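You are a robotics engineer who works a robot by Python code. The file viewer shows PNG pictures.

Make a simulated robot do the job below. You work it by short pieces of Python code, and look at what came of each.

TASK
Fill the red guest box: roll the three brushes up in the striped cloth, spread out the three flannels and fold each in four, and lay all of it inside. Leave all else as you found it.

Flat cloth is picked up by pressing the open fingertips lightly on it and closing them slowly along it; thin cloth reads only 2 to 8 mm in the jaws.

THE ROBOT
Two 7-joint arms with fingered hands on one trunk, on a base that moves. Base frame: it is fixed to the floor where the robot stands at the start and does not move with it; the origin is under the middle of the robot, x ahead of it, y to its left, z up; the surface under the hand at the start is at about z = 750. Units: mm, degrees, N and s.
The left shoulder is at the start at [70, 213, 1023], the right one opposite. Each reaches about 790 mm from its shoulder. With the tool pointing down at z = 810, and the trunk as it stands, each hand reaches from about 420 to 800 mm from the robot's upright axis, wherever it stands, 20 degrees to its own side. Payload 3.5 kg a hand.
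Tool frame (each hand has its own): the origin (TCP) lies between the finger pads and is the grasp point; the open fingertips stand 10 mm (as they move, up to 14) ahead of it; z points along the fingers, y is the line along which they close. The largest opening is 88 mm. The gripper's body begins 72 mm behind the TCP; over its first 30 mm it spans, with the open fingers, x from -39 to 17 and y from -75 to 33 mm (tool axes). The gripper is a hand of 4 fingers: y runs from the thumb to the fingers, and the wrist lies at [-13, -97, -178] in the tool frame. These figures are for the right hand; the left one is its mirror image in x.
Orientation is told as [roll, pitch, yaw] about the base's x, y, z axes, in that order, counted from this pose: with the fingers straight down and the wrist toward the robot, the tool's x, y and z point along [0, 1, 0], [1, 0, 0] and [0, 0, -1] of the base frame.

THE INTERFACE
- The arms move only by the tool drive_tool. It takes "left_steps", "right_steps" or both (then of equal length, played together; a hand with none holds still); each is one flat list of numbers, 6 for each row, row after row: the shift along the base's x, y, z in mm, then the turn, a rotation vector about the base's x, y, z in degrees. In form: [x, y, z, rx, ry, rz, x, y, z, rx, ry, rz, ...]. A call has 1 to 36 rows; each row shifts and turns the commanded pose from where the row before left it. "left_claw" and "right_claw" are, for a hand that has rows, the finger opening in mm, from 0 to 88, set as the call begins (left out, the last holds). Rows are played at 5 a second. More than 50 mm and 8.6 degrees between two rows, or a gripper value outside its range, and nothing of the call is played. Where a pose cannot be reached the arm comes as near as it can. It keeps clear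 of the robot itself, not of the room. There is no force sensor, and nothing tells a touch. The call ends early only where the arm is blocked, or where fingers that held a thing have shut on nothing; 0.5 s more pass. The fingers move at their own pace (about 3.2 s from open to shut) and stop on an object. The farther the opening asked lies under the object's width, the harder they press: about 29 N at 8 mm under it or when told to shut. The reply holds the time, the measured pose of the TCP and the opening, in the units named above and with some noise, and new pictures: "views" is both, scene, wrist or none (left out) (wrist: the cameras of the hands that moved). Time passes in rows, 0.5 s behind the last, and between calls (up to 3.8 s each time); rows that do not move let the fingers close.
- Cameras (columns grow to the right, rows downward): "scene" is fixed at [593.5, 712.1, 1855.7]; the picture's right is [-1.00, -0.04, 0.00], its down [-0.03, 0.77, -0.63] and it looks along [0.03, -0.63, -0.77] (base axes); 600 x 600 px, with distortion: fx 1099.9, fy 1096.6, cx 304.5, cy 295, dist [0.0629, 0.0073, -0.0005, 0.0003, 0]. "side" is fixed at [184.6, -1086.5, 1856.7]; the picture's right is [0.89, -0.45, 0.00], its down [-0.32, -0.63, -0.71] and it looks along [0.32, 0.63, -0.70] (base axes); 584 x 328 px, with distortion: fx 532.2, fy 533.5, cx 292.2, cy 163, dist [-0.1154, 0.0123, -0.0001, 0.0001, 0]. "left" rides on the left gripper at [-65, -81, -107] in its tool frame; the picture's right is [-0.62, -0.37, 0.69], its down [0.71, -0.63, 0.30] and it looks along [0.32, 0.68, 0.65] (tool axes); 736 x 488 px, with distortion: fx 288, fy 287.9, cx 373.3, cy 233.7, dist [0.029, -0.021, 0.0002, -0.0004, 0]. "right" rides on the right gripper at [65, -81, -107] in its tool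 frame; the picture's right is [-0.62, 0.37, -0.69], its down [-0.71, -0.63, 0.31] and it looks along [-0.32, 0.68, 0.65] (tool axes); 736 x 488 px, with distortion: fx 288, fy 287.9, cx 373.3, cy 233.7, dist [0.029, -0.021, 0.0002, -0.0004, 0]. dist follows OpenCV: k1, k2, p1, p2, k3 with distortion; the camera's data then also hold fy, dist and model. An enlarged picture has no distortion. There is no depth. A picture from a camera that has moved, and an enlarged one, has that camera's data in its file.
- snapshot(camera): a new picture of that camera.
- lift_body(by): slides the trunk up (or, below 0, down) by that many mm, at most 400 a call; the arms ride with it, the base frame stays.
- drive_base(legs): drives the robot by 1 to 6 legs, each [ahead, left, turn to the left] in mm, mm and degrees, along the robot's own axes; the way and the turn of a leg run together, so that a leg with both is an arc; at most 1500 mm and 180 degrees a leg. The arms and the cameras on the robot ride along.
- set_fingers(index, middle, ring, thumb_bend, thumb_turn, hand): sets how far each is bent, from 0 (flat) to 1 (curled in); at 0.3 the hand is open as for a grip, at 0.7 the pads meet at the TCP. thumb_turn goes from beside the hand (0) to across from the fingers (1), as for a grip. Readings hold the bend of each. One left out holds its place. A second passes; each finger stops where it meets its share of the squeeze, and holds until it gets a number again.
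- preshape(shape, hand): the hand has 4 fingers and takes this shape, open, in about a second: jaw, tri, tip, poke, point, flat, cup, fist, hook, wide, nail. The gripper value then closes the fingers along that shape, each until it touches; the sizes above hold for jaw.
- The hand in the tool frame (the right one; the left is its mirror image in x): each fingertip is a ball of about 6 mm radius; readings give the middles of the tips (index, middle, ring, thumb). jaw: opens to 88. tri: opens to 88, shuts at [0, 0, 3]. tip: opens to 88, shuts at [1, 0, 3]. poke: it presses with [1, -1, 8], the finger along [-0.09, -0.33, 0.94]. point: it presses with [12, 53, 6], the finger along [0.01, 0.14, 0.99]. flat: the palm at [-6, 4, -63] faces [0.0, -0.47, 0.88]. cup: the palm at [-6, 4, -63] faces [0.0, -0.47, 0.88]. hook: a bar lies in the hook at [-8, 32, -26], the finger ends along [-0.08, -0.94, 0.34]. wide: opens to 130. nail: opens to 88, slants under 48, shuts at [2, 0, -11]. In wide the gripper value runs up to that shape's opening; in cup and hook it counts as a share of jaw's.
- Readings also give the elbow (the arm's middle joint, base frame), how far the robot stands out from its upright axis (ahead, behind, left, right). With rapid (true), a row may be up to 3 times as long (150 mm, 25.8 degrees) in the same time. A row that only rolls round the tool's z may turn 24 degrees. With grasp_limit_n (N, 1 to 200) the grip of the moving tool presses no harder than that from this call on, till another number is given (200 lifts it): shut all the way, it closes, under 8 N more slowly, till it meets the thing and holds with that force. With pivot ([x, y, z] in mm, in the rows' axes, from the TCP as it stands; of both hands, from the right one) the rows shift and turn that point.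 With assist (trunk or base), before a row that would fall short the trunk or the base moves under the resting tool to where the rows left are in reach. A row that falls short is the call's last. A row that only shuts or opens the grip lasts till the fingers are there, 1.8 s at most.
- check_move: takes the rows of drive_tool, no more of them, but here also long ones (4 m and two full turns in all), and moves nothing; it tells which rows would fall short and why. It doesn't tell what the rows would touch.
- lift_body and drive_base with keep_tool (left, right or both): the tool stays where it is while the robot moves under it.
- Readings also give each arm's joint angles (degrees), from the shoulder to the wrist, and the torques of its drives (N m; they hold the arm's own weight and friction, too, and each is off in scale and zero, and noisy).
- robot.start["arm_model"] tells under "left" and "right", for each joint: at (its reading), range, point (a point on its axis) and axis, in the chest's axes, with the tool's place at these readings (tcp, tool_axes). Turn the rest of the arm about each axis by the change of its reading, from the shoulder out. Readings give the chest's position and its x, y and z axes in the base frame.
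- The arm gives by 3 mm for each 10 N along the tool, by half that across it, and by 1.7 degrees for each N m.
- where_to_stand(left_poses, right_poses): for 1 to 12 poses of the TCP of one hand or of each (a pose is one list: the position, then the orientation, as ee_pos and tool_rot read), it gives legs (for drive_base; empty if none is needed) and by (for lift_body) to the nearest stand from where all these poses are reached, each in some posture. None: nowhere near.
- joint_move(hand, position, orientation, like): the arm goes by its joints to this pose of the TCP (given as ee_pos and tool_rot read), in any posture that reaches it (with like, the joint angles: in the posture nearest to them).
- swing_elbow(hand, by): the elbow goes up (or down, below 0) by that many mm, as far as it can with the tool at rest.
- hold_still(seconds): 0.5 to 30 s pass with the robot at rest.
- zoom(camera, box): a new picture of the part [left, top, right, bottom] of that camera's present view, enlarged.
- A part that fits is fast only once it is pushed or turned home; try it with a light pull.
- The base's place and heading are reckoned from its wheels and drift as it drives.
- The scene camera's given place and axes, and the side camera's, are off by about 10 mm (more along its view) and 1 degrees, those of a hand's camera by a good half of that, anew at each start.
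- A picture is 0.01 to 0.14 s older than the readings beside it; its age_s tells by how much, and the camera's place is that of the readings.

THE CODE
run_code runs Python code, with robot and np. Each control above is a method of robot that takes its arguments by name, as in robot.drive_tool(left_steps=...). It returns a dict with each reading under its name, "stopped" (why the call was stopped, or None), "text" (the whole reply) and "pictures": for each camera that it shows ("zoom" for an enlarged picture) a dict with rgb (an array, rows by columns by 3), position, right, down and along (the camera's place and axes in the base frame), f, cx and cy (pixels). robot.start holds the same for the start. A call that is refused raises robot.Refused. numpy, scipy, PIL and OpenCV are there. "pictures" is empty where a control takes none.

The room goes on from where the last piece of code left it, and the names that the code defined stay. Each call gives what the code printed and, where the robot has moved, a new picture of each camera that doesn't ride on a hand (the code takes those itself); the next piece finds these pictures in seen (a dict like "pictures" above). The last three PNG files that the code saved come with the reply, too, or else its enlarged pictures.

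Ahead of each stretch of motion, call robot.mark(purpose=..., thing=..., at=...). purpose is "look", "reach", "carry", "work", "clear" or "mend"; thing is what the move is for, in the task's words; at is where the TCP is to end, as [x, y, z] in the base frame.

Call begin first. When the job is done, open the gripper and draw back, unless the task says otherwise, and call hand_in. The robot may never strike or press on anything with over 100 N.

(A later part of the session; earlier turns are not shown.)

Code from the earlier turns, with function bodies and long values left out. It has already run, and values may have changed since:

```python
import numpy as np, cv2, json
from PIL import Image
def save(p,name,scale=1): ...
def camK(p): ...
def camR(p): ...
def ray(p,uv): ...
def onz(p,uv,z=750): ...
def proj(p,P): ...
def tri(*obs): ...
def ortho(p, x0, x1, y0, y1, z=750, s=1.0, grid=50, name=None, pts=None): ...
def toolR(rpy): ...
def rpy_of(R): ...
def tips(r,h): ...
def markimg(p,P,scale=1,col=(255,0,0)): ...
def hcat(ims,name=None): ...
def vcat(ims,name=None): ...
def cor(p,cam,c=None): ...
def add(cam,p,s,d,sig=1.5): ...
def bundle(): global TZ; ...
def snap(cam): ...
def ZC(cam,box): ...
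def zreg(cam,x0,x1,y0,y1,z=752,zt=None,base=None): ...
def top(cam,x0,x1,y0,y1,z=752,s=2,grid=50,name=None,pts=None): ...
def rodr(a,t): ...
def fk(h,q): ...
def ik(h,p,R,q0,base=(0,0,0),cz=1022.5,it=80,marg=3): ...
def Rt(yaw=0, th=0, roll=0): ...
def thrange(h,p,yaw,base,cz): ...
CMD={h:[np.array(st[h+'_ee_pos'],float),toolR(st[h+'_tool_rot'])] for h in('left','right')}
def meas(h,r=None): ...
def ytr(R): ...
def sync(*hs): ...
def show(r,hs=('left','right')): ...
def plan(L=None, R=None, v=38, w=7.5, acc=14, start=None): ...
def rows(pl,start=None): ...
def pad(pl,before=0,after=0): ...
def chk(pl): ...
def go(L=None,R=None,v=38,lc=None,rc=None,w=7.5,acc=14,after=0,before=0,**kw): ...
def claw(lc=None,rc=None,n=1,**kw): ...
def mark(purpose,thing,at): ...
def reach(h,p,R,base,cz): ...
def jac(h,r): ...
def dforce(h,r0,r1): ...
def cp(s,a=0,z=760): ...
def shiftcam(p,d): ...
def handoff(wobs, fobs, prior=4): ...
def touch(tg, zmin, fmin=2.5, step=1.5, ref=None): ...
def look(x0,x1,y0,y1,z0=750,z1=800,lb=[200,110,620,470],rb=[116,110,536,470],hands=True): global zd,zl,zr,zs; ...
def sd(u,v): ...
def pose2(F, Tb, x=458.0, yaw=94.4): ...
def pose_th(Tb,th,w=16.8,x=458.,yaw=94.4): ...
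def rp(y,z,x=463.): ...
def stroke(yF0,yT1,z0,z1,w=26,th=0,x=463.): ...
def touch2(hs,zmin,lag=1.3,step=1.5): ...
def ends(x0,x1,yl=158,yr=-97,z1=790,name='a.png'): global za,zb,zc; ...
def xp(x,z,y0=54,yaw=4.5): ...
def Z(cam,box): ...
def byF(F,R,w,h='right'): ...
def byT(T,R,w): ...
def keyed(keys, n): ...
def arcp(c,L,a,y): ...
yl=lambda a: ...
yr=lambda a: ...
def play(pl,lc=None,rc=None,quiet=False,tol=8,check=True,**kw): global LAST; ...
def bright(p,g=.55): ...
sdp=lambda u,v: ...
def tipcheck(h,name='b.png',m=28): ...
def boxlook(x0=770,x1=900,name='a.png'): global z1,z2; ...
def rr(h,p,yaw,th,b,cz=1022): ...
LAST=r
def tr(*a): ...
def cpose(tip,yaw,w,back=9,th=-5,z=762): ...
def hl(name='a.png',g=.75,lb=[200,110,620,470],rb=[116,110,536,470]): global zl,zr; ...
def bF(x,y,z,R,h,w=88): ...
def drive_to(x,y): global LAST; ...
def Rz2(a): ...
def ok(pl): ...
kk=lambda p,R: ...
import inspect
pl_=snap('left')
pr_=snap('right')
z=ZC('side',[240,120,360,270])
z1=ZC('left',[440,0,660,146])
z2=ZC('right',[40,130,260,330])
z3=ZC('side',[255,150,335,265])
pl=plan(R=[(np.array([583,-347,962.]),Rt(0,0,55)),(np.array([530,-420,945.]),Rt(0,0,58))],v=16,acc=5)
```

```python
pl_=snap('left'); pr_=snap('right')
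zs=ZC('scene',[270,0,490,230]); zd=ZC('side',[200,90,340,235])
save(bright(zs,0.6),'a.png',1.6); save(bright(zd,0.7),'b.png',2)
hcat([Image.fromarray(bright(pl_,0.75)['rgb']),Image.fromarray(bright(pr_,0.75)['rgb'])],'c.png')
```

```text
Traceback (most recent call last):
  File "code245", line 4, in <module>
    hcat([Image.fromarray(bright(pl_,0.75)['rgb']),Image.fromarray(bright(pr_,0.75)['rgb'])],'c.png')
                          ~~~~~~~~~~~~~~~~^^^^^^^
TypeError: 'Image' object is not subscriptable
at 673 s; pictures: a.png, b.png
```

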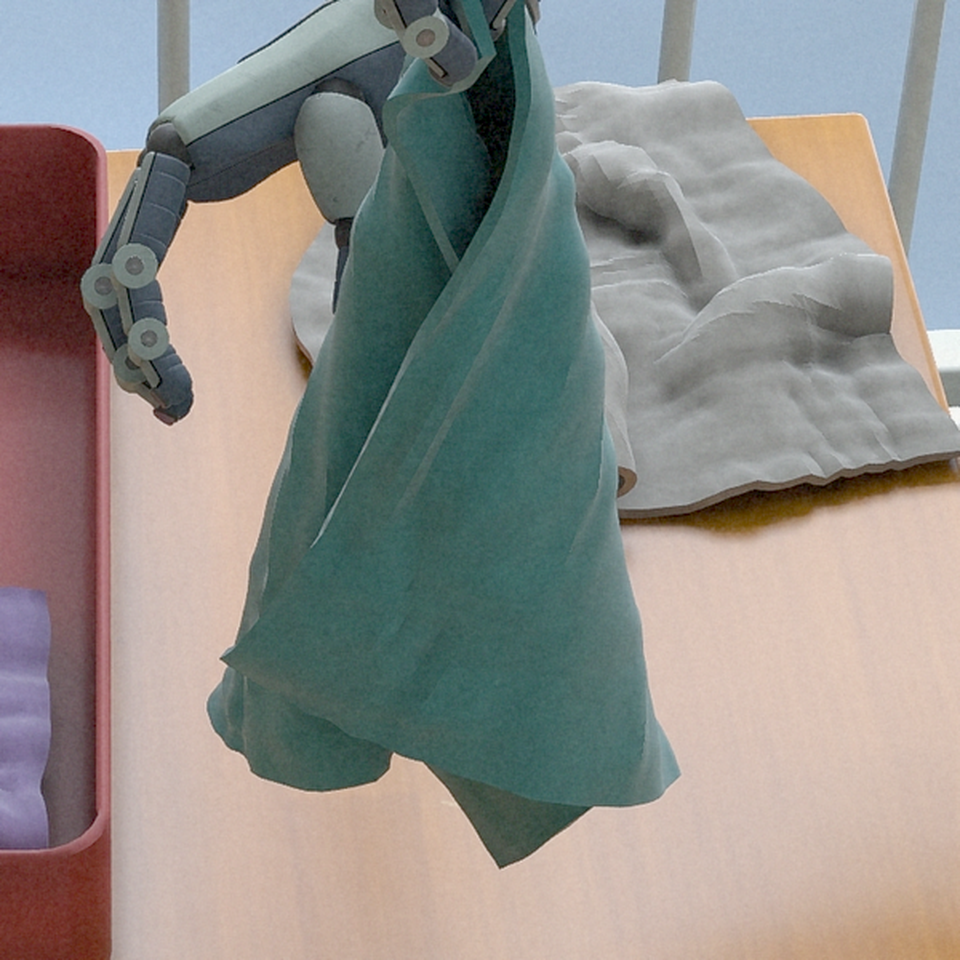

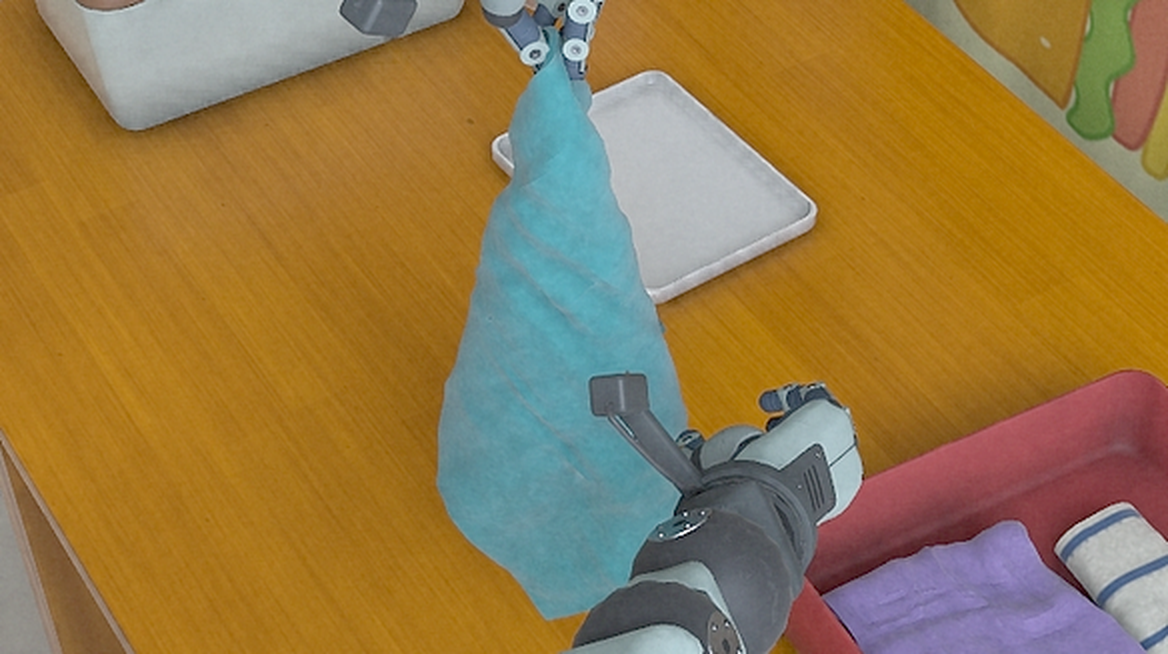

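```python
save(bright(pl_,0.7),'a.png',1.5); save(bright(pr_,0.7),'b.png',1.5)
zs=ZC('scene',[300,0,450,150]); save(bright(zs,0.5),'c.png',1.5)
```

```text
at 675 s; pictures: a.png, b.png, c.png
```

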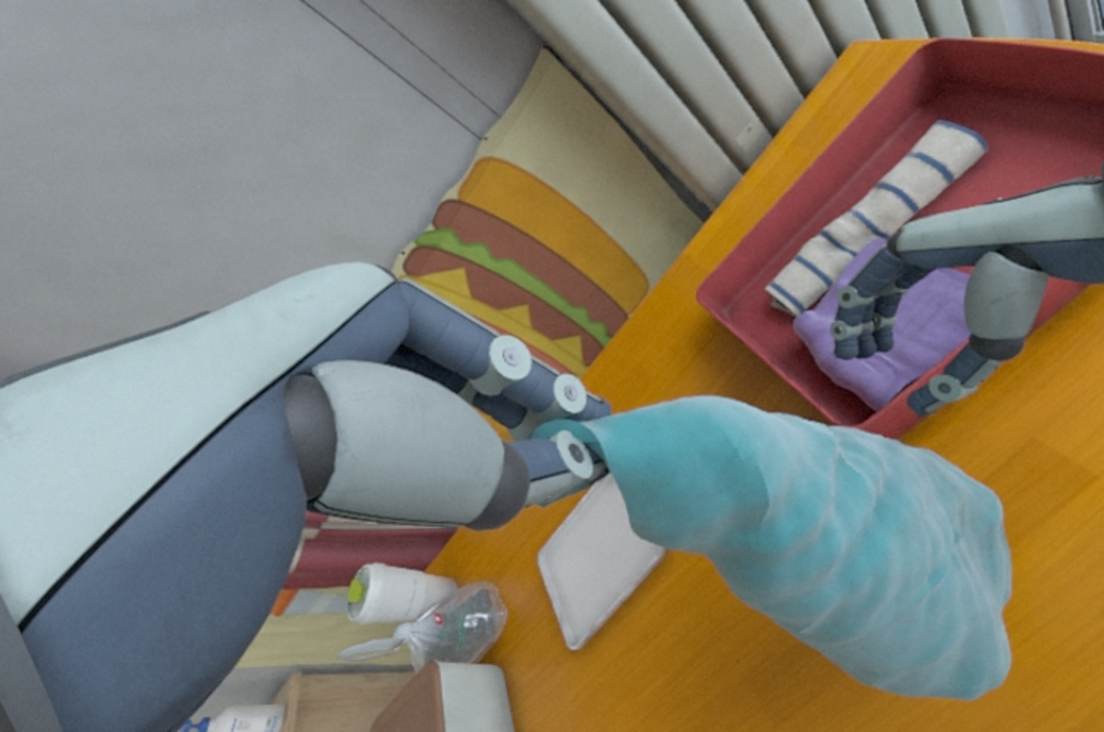

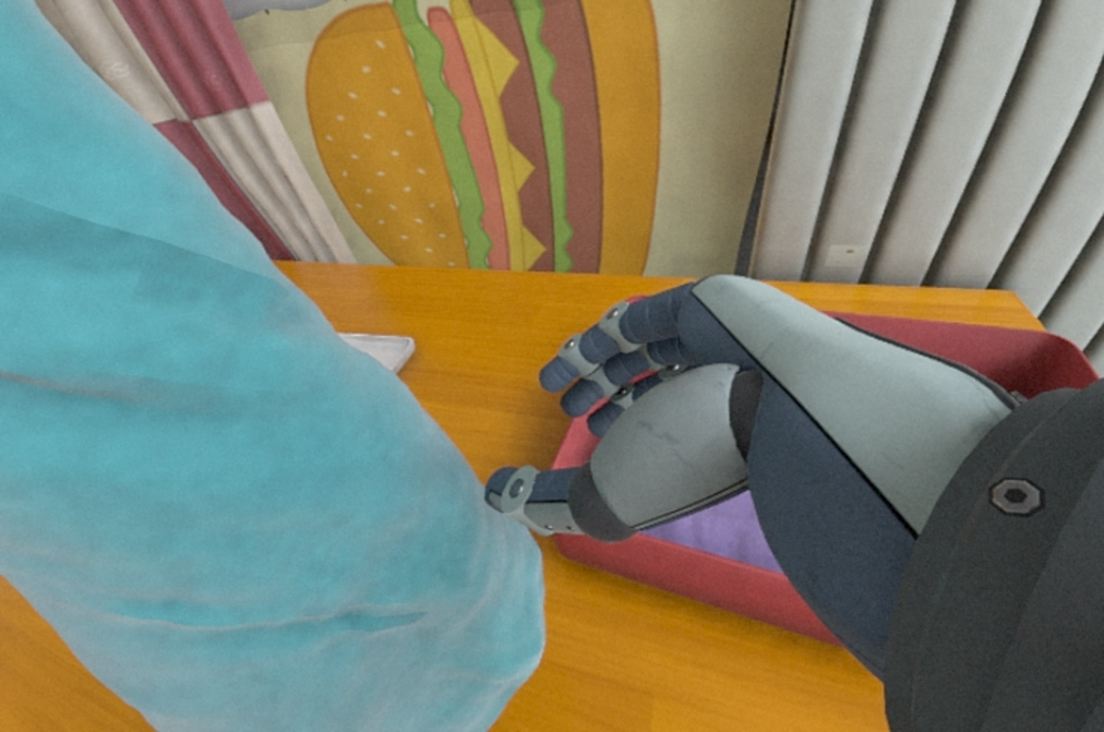

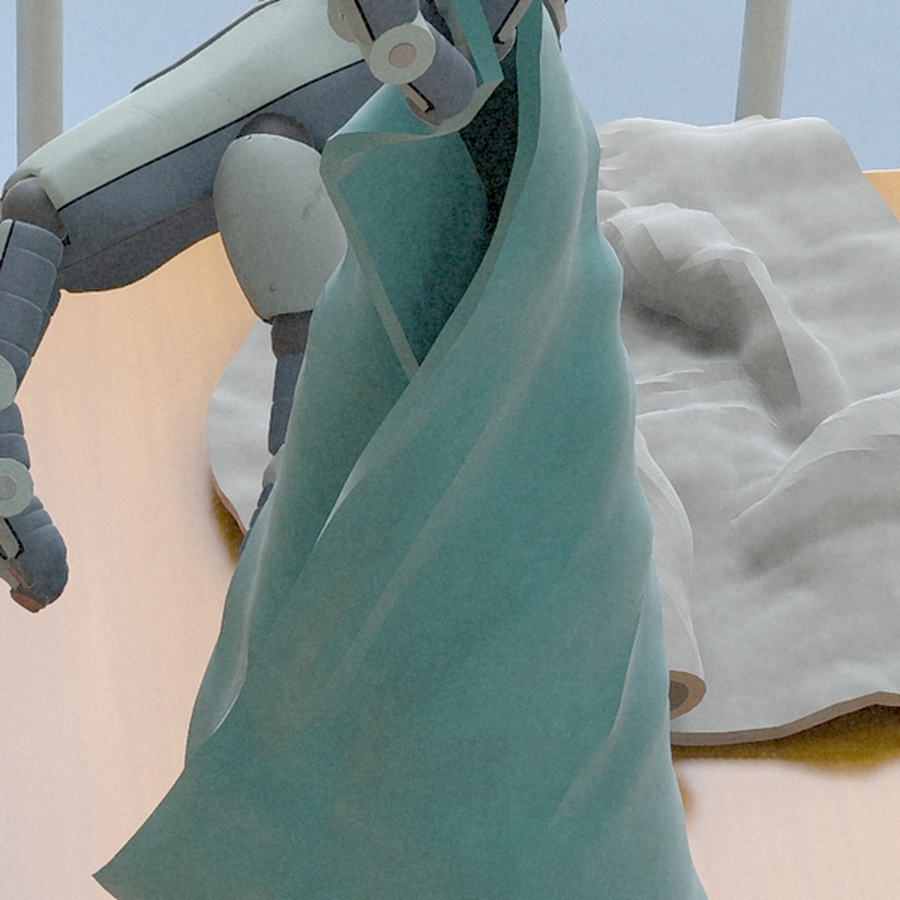

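```python
z1=ZC('left',[400,250,700,470]); z2=ZC('right',[0,100,400,488]); z3=ZC('side',[225,140,305,230])
save(bright(z1,0.9),'a.png',1.5); save(bright(z2,0.9),'b.png',1.5); save(bright(z3,0.8),'c.png',2)
zs=ZC('scene',[300,100,450,230])
print(tr((zd,(545/2,617/2)),(snap('scene'),(392,218))))
```

```text
(array([ 496.1, -290.6,  800. ]), [0.1, 0.1])
at 675 s; pictures: a.png, b.png, c.png
```

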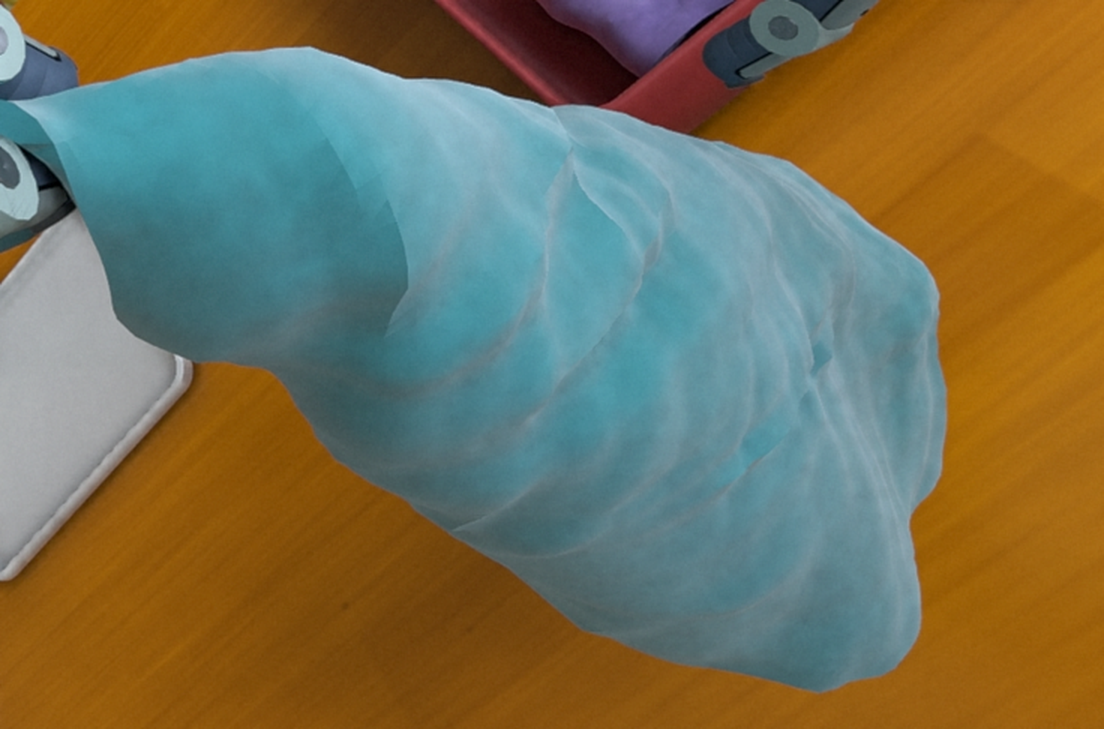

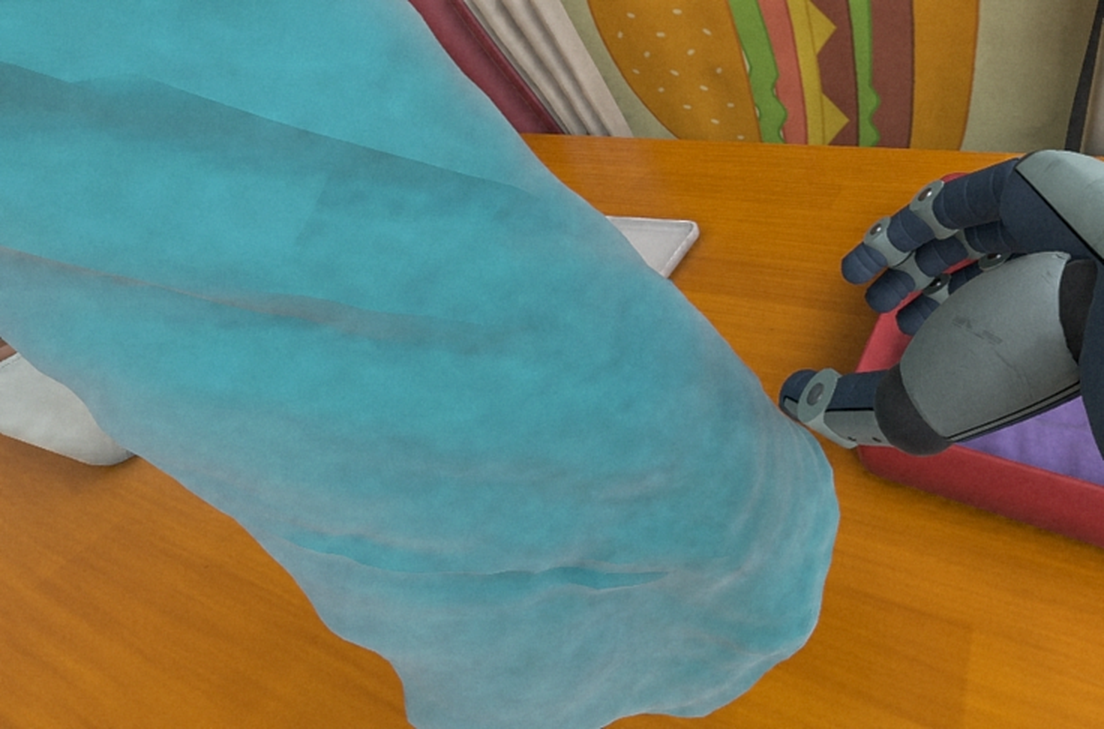

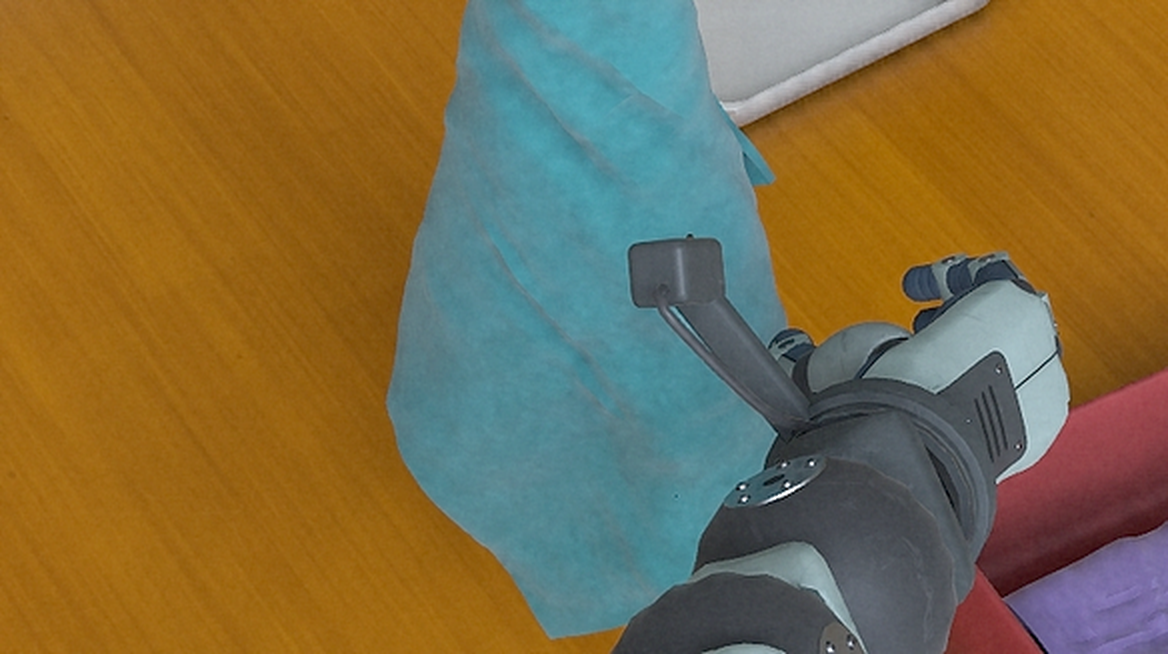

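```python
mark('reach','teal flannel, bottom corner',[452,-345,835])
n=12
Lk=[(0,CMD['left'][0],CMD['left'][1]),(4,np.array([543,-247,1115.]),Rt(8,-8,3)),(n,np.array([588,-202,1040.]),Rt(20,-8,10))]
Rk=[(0,CMD['right'][0],CMD['right'][1]),(5,np.array([530,-400,925.]),Rt(15,0,32)),(n,np.array([452,-345,835.]),Rt(45,0,0))]
print(type(keyed(Lk,n)))
print(plan(L=[(np.array([543,-247,1115.]),Rt(8,-8,3))]).keys())
x=plan(L=[(np.array([543,-247,1115.]),Rt(8,-8,3))]); print(type(x['left']),len(x['left']),x['left'][0])
print(keyed(Lk,n)[0])
```

```text
<class 'list'>
dict_keys(['left'])
<class 'list'> 4 (array([ 540.37500209, -249.62499791, 1154.37496858]), array([[-0.01835774,  0.9901723 ,  0.13864271],
       [ 0.99981052,  0.01728199,  0.00895915],
       [ 0.00647509,  0.13878091, -0.99030194]]))
(array([ 540.24002259, -249.75997741, 1148.22624362]), array([[-0.03911093,  0.98960091,  0.13842102],
       [ 0.99915748,  0.03700677,  0.01774331],
       [ 0.01243628,  0.13899835, -0.99021452]]))
at 675 s; pictures: none, as the robot has not moved
```

```python
pl={'left':keyed(Lk,n),'right':keyed(Rk,n)}
print(ok(pl))
play(pl,rc=56,grasp_limit_n=200)
pl_=snap('left'); pr_=snap('right')
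zs=ZC('scene',[260,0,500,260]); save(bright(zs,0.6),'a.png',1.6)
save(bright(pr_,0.75),'b.png',1.5); save(bright(pl_,0.75),'c.png',1.5)
```

```text
(True, 'every row is in reach')
t 678.4 stopped: None base [-53.5, -384.8, -0.2] chest [-51.5, -383.1, 1023.1]
  left [ 589.7 -201.7 1039. ] ytr [19.9 -8.  10. ] err [ 1.7  0.3 -1. ] w 0.0 q [146, -9, 15, 69, 41, -32, -2]
  right [ 453.1 -344.8  834.5] ytr [44.9  0.   0. ] err [ 1.1  0.2 -0.5] w 55.4 q [132, 3, 39, 102, 14, -2, -32]
at 679 s; pictures: scene, side, a.png, b.png, c.png
```

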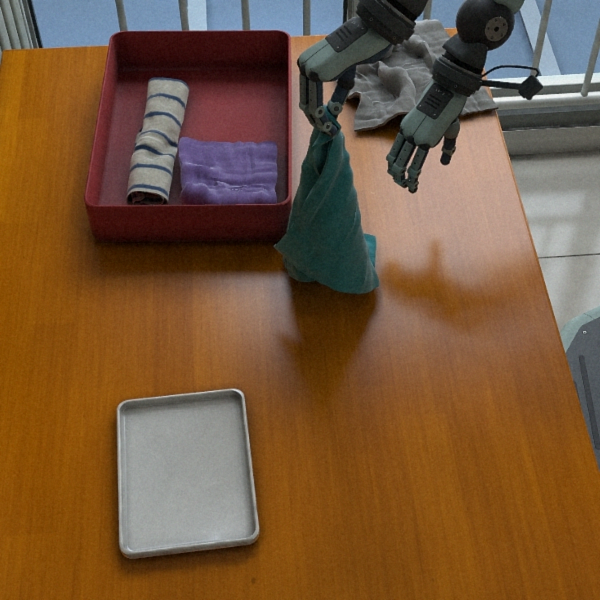

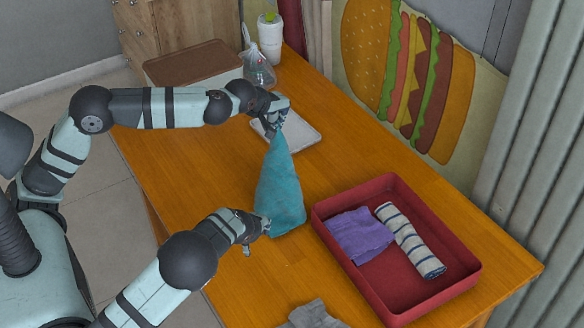

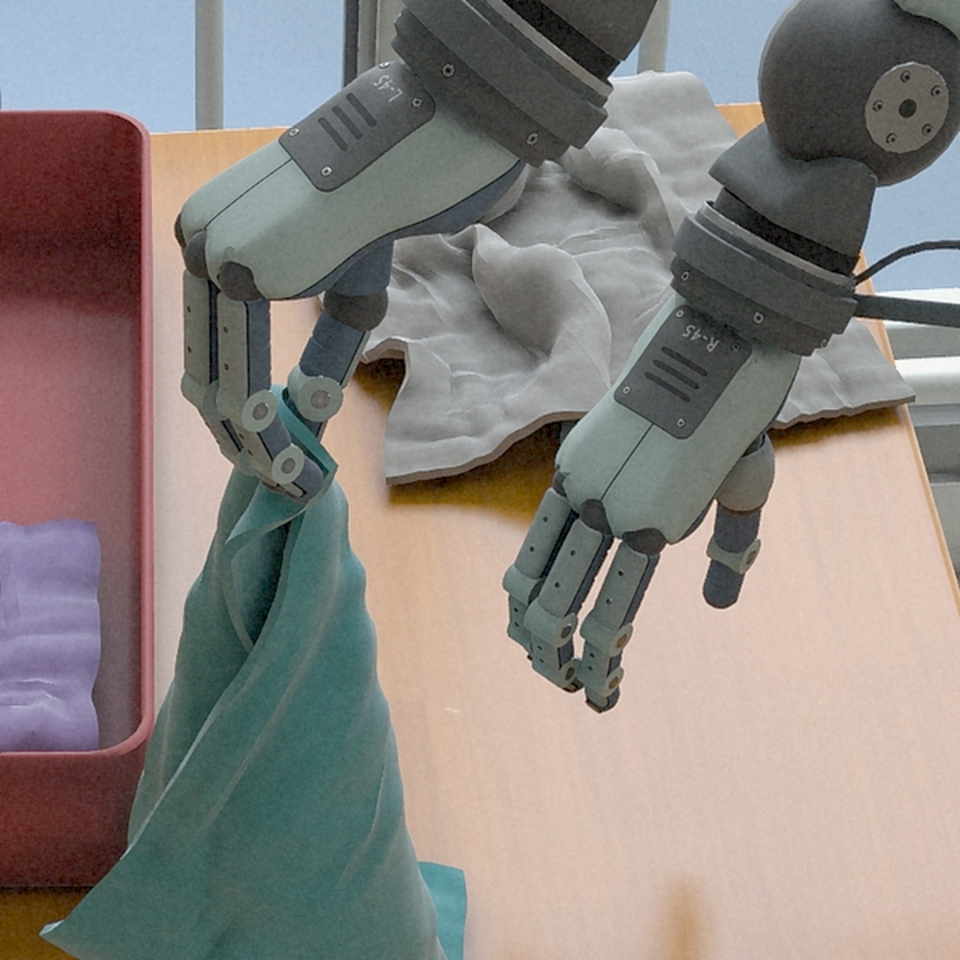

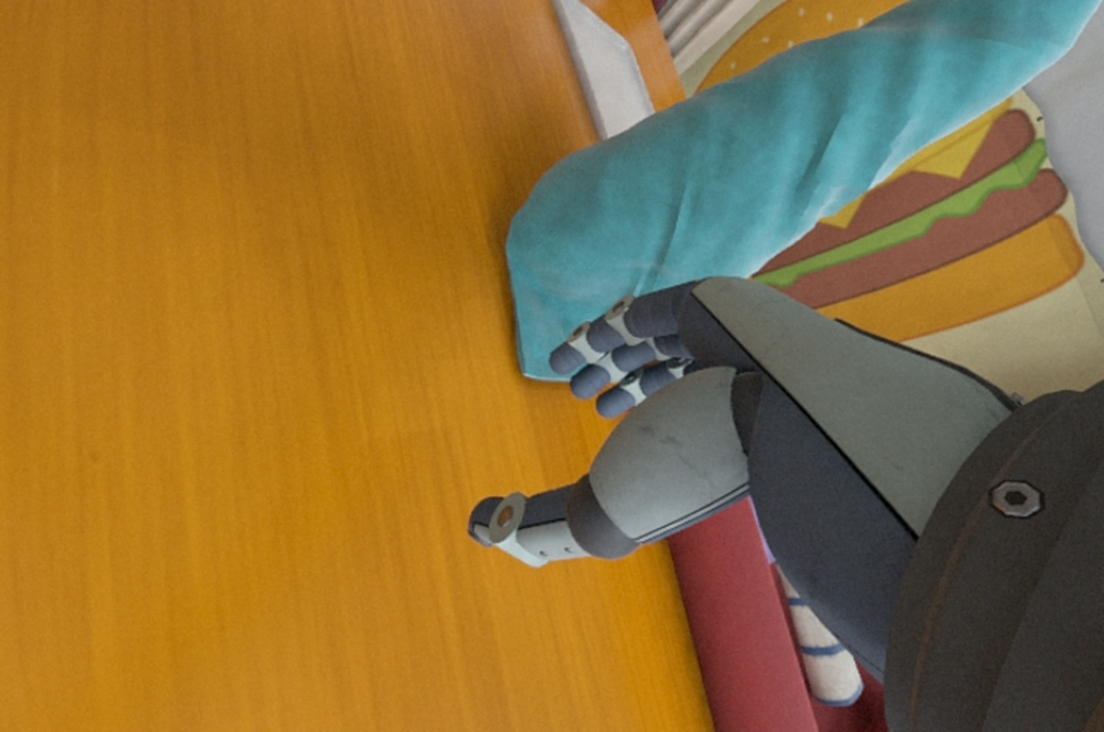

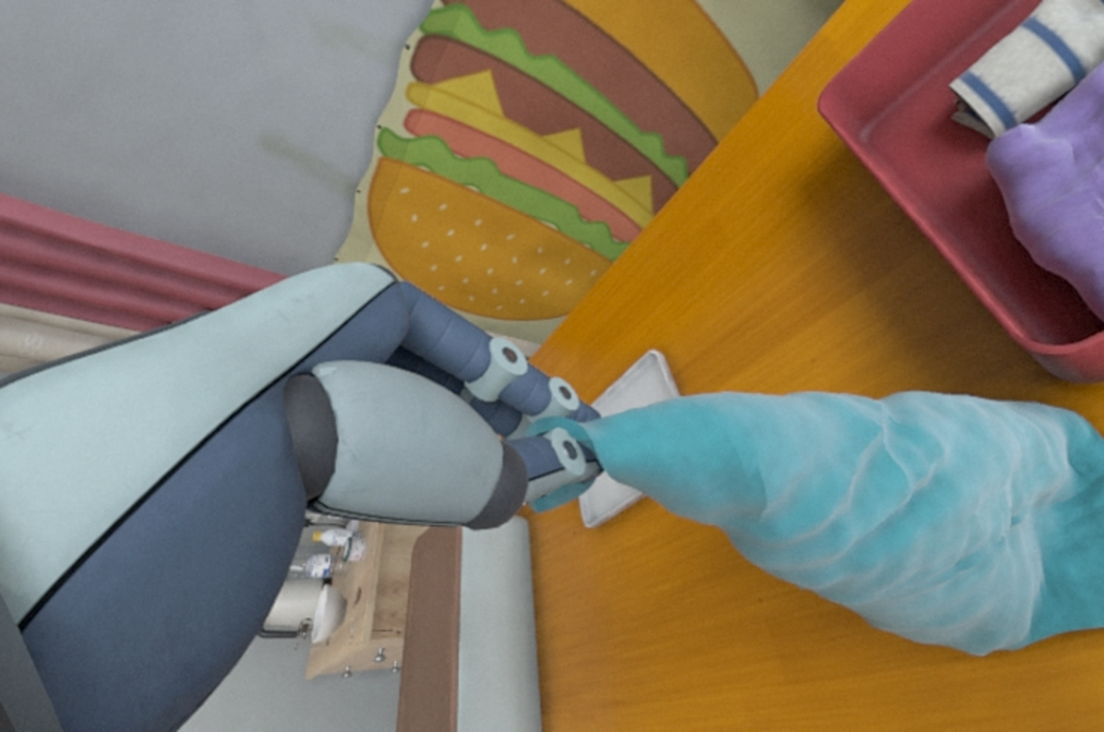

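```python
a=top('right',430,630,-360,-160,z=754,s=3,grid=20)
b=top('side',430,630,-360,-160,z=754,s=3,grid=20)
print(type(a))
hcat([a,b],'a.png')
z1=ZC('right',[300,130,460,290]); save(bright(z1,0.8),'b.png',1.5)
print(onz(pr_,(523/1.5,374/1.5),754))
```

```text
<class 'PIL.Image.Image'>
[ 521.43350696 -298.96702485  754.        ]
at 683 s; pictures: a.png, b.png
```

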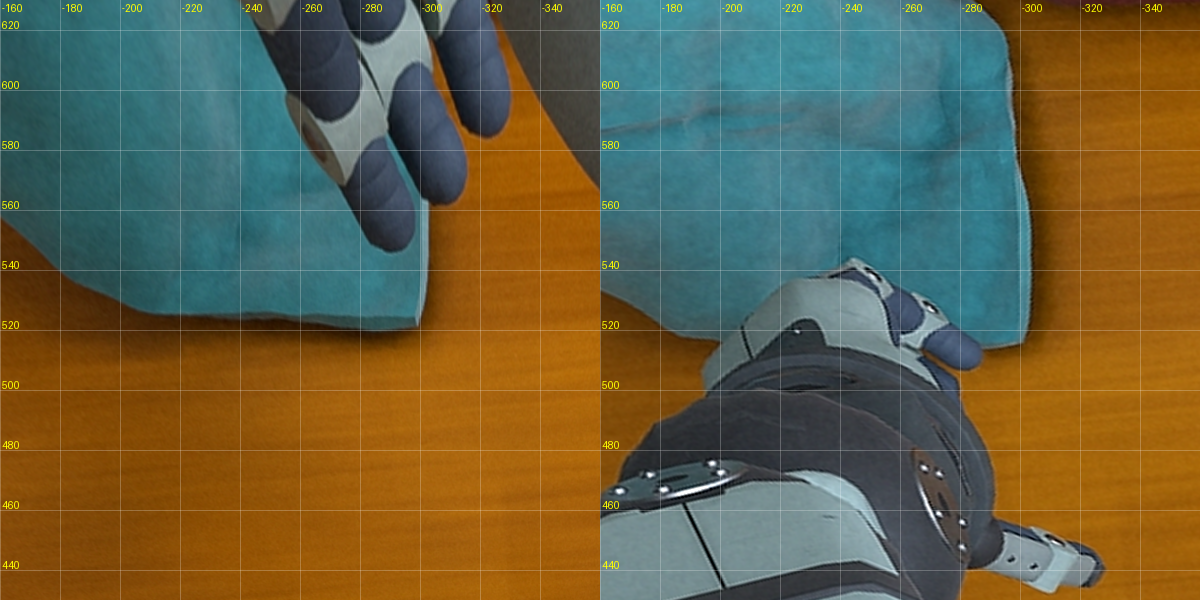

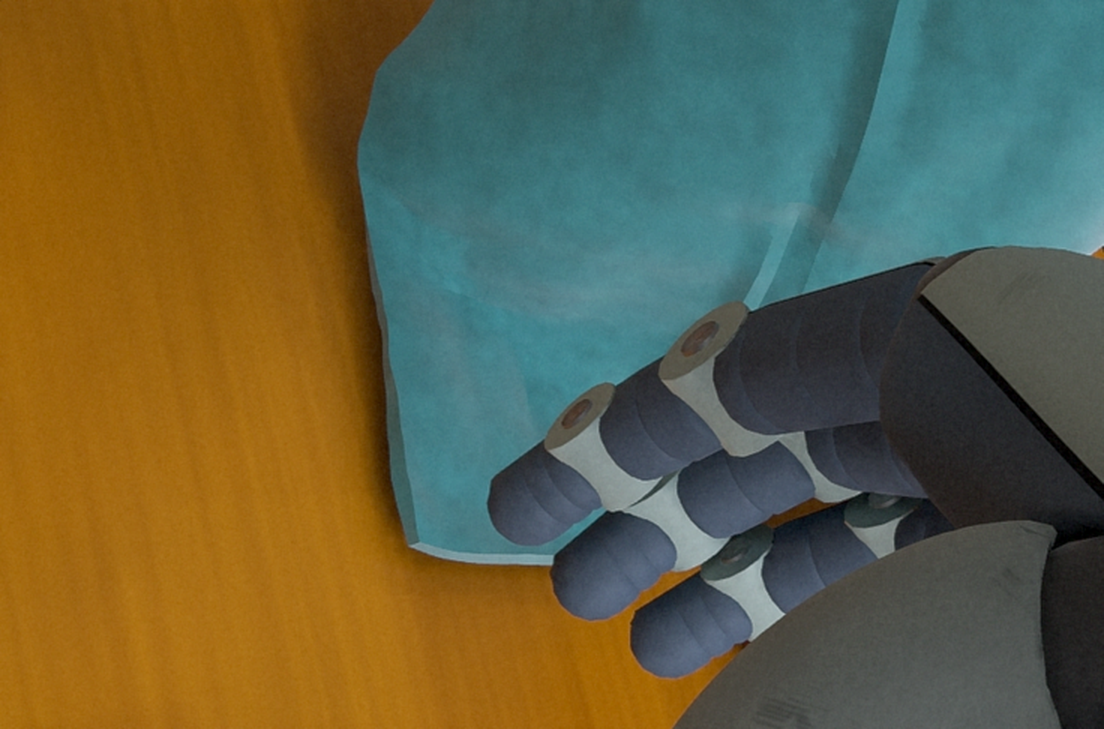

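```python
mark('reach','teal flannel, bottom corner',[532,-288,760])
R_=Rt(45,-4,0)
go(R=[(np.array([520,-300,785.]),R_),(np.array([532,-288,766.]),R_)],v=26,acc=9)
r=touch2(['right'],758.5)
print(tips(LAST,'right'), CMD['right'][0])
claw(rc=0,n=12,grasp_limit_n=10)
pr_=snap('right'); z1=ZC('right',[280,180,480,400]); save(bright(z1,0.8),'a.png',1.5)
```

```text
t 684.4 stopped: None base [-53.5, -384.8, -0.2] chest [-50.8, -382.5, 1023.1]
  right [ 533.7 -287.4  765.1] ytr [45.2 -4.  -0.2] err [ 1.7  0.6 -0.9] w 55.4 q [113, -8, 36, 73, 9, -5, -37]
{'right': (766.0, -0.9)}
{'right': (764.5, -1.1)}
{'right': (763.0, -0.5)}
{'right': (761.5, 0.3)}
{'right': (760.0, 1.7)}
[[ 554.87877704 -259.84265705  760.24998599]
 [ 564.85348645 -269.38010017  760.81774557]
 [ 574.54950845 -279.46864121  764.05170551]
 [ 510.24937632 -312.15498067  757.37815921]] [ 532. -288.  760.]
t 691.7 stopped: None base [-53.5, -384.8, -0.2] chest [-51.6, -382.3, 1023.1]
  right [ 534.3 -287.   762. ] ytr [45.3 -4.3 -0.3] err [2.3 1.  2. ] w 0.0 q [112, -8, 36, 73, 9, -4, -37]
at 692 s; pictures: scene, side, a.png
```

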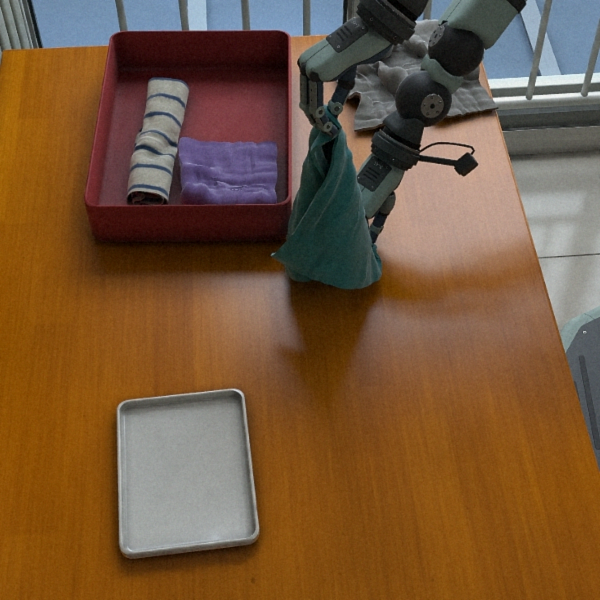

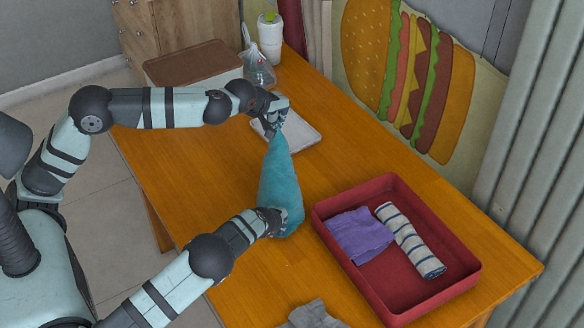

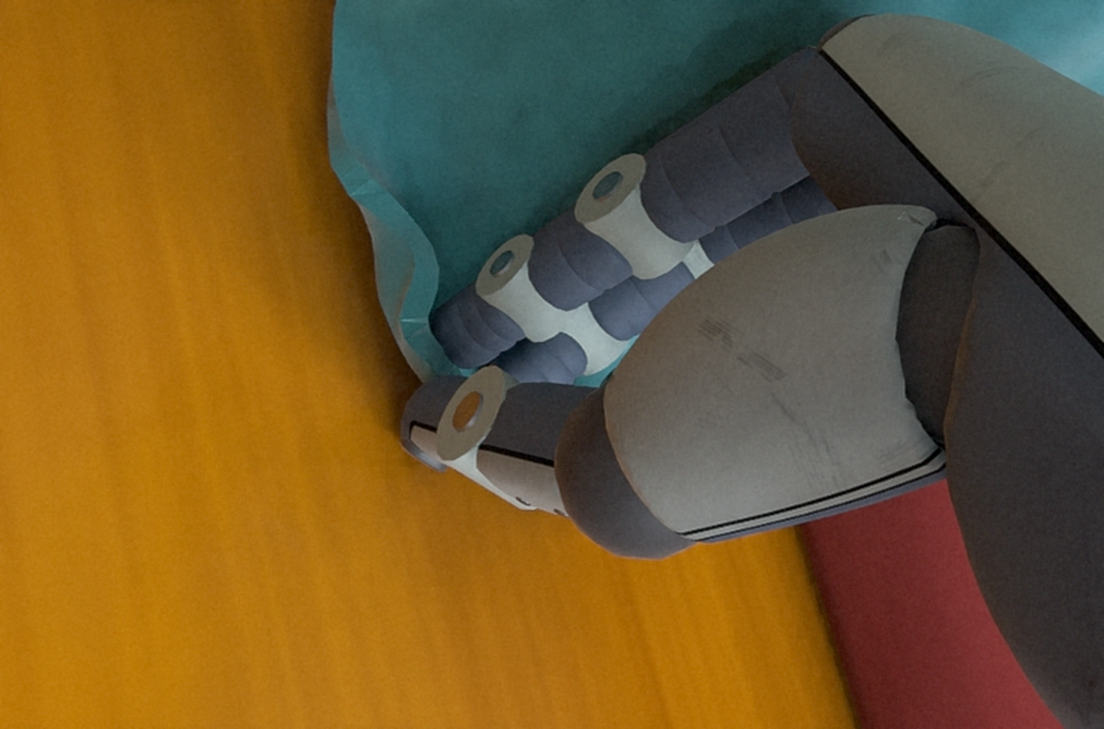

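```python
print(LAST['right_fingertips'],LAST['right_bend'])
mark('work','teal flannel, open it along its diagonal',[400,-390,1000])
go(R=[(np.array([526,-294,785.]),Rt(45,-2,0)),(np.array([500,-315,815.]),Rt(45,0,0))],v=14,acc=6,grasp_limit_n=12)
print(LAST['right_fingertips'],LAST['right_bend'])
pr_=snap('right'); z1=ZC('right',[240,160,480,400]); save(bright(z1,0.8),'a.png',1.5)
zs=ZC('scene',[300,130,460,300]); save(bright(zs,0.6),'b.png',1.5)
```

```text
[[4.7, 2.0, 3.0], [-8.9, 3.4, 3.6], [-22.9, -0.8, 0.9], [-0.2, -11.7, 3.2]] [0.7, 0.71, 0.72, 0.66, 1.0]
time: 693.2
left_ee_pos: [590.1, -201.3, 1039.3]
left_tool_rot: [10.0, -8.0, 19.8]
left_width: 0.0
left_shape: jaw
left_bend: [0.71, 0.71, 0.72, 0.7, 1.0]
left_fingertips: [[-5.7, 1.1, 2.6], [10.3, 0.4, 4.0], [22.6, -1.8, 0.0], [0.9, -6.8, 2.9]]
left_joint angles: [145.6, -8.9, 14.7, 69.2, 40.7, -32.6, -1.7]
left_joint torques: [15.19, 2.82, -0.45, -4.27, 0.2, 0.52, 0.15]
left_elbow: [203.0, -222.8, 1245.7]
right_ee_pos: [508.8, -308.7, 809.3]
right_tool_rot: [-0.1, -0.5, 45.0]
right_width: 0.0
right_shape: jaw
right_bend: [0.7, 0.72, 0.71, 0.69, 1.0]
right_fingertips: [[5.4, 0.6, 3.3], [-8.9,
t 693.2 stopped: stopped in row 7 (right hand): the held thing left the tool; the commanded pose is now the measured one base [-53.5, -384.8, -0.2] chest [-51.2, -382.7, 1022.7]
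  right [ 508.8 -308.7  809.3] ytr [45.  -0.5 -0.1] err [ 8.8  6.3 -5.7] w 0.0 q [122, -4, 39, 83, 13, -8, -35]
Traceback (most recent call last):
  File "code252", line 3, in <module>
    go(R=[(np.array([526,-294,785.]),Rt(45,-2,0)),(np.array([500,-315,815.]),Rt(45,0,0))],v=14,acc=6,grasp_limit_n=12)
    ~~^^^^^^^^^^^^^^^^^^^^^^^^^^^^^^^^^^^^^^^^^^^^^^^^^^^^^^^^^^^^^^^^^^^^^^^^^^^^^^^^^^^^^^^^^^^^^^^^^^^^^^^^^^^^^^^^
  File "code10", line 59, in go
    def go(L=None,R=None,v=38,lc=None,rc=None,w=7.5,acc=14,after=0,before=0,**kw): return play(pad(plan(L,R,v,w,acc),before,after),lc,rc,**kw)
                                                                                          ~~~~^^^^^^^^^^^^^^^^^^^^^^^^^^^^^^^^^^^^^^^^^^^^^^^^
  File "code120", line 17, in play
    print(r['text'][:600]); show(r,list(pl)); raise RuntimeError('stopped or off: %s'%bad)
                                              ^^^^^^^^^^^^^^^^^^^^^^^^^^^^^^^^^^^^^^^^^^^^
RuntimeError: stopped or off: ['right']
at 693 s; pictures: scene, side
```

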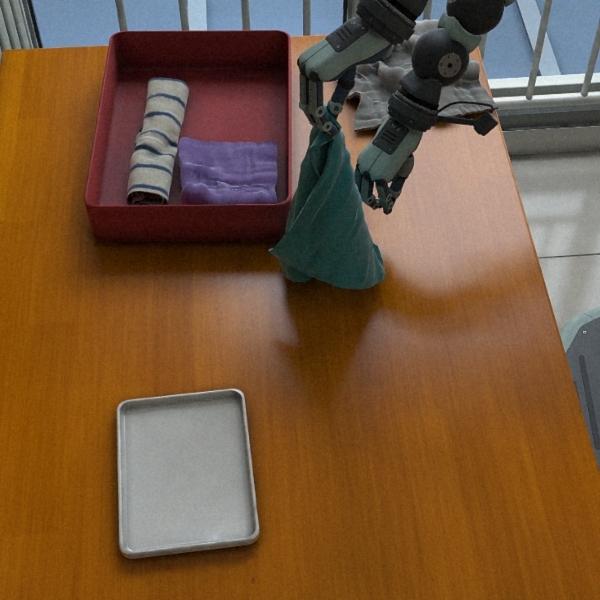

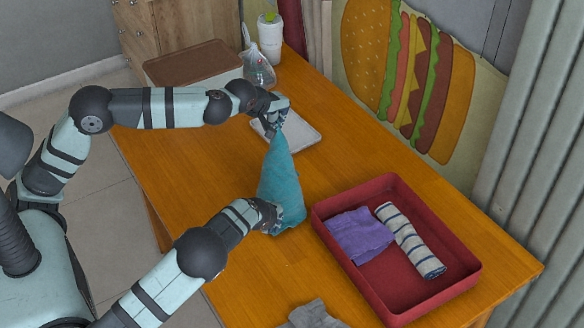

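```python
print(CMD['right'])
pr_=snap('right'); z1=ZC('right',[240,120,480,360]); save(bright(z1,0.8),'a.png',1.5)
a=top('right',450,650,-360,-160,z=754,s=3,grid=20)
b=top('side',450,650,-360,-160,z=754,s=3,grid=20)
hcat([a,b],'b.png')
```

```text
[array([ 500., -315.,  815.]), array([[-7.07106781e-01,  7.07106781e-01, -5.16382377e-18],
       [ 7.07106781e-01,  7.07106781e-01, -1.69860381e-18],
       [ 8.86969706e-19, -9.10213453e-18, -1.00000000e+00]])]
at 695 s; pictures: a.png, b.png
```

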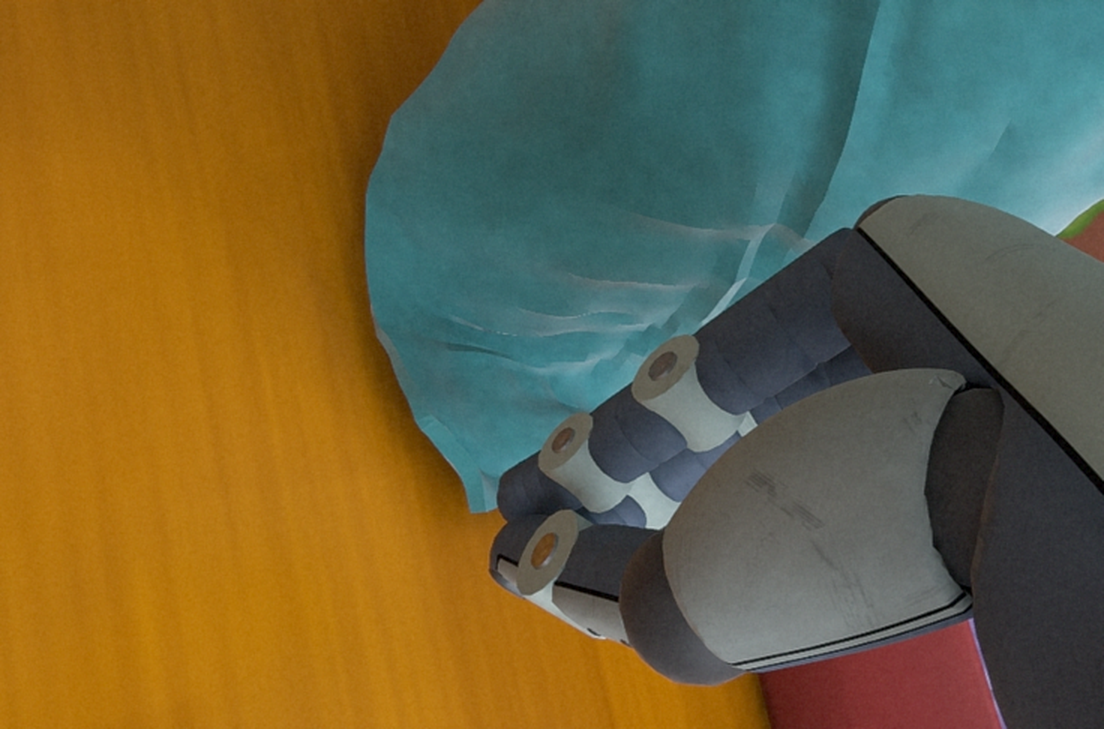

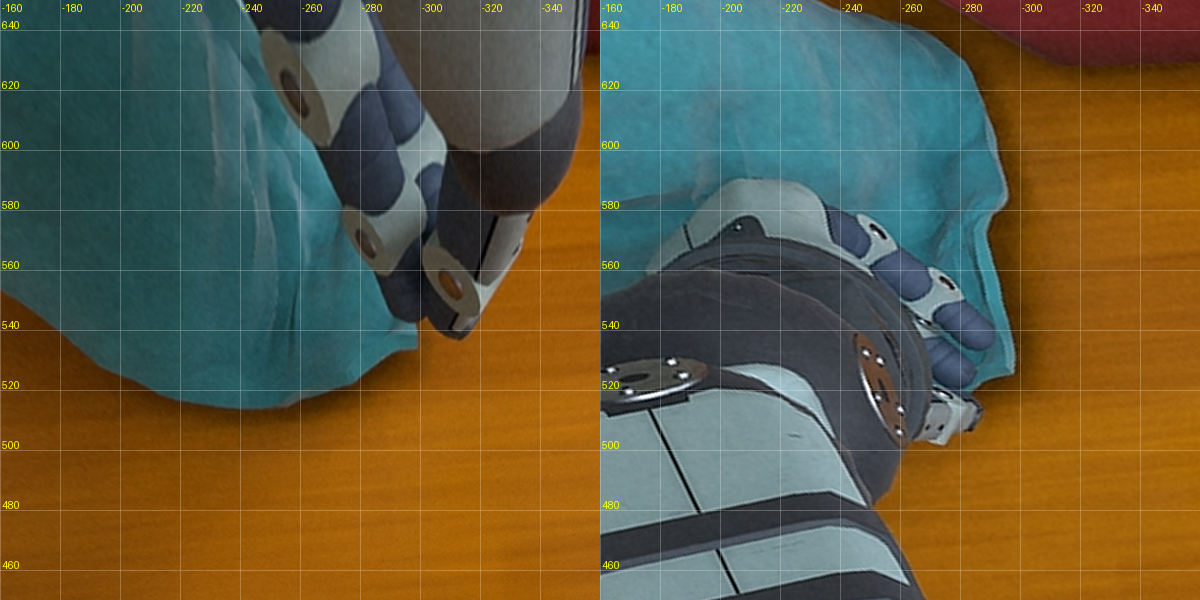

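```python
CMD['right']=[np.array([508.8,-308.7,809.3]),Rt(45,-0.5,-0.1)]
mark('mend','teal flannel, bottom corner',[542,-284,760])
go(L=[(np.array([606,-186,1010.]),Rt(20,-8,10))],R=[(np.array([522,-300,790.]),Rt(45,0,0))],v=10,acc=5,rc=60,grasp_limit_n=200,after=3)
a=top('right',450,650,-360,-160,z=754,s=3,grid=20)
b=top('side',450,650,-360,-160,z=754,s=3,grid=20)
hcat([a,b],'b.png')
z1=ZC('right',[240,120,480,360]); save(bright(z1,0.8),'a.png',1.5)
```

```text
t 697.5 stopped: None base [-53.5, -384.8, -0.2] chest [-50.5, -382.3, 1022.6]
  left [ 607.9 -185.4 1009. ] ytr [19.9 -7.9 10. ] err [ 1.9  0.6 -1. ] w 0.0 q [141, -7, 13, 68, 39, -29, -2]
  right [ 522.4 -299.7  789.6] ytr [45.1 -0.1 -0. ] err [ 0.4  0.3 -0.4] w 58.3 q [118, -7, 38, 76, 12, -10, -36]
at 698 s; pictures: scene, side, b.png, a.png
```

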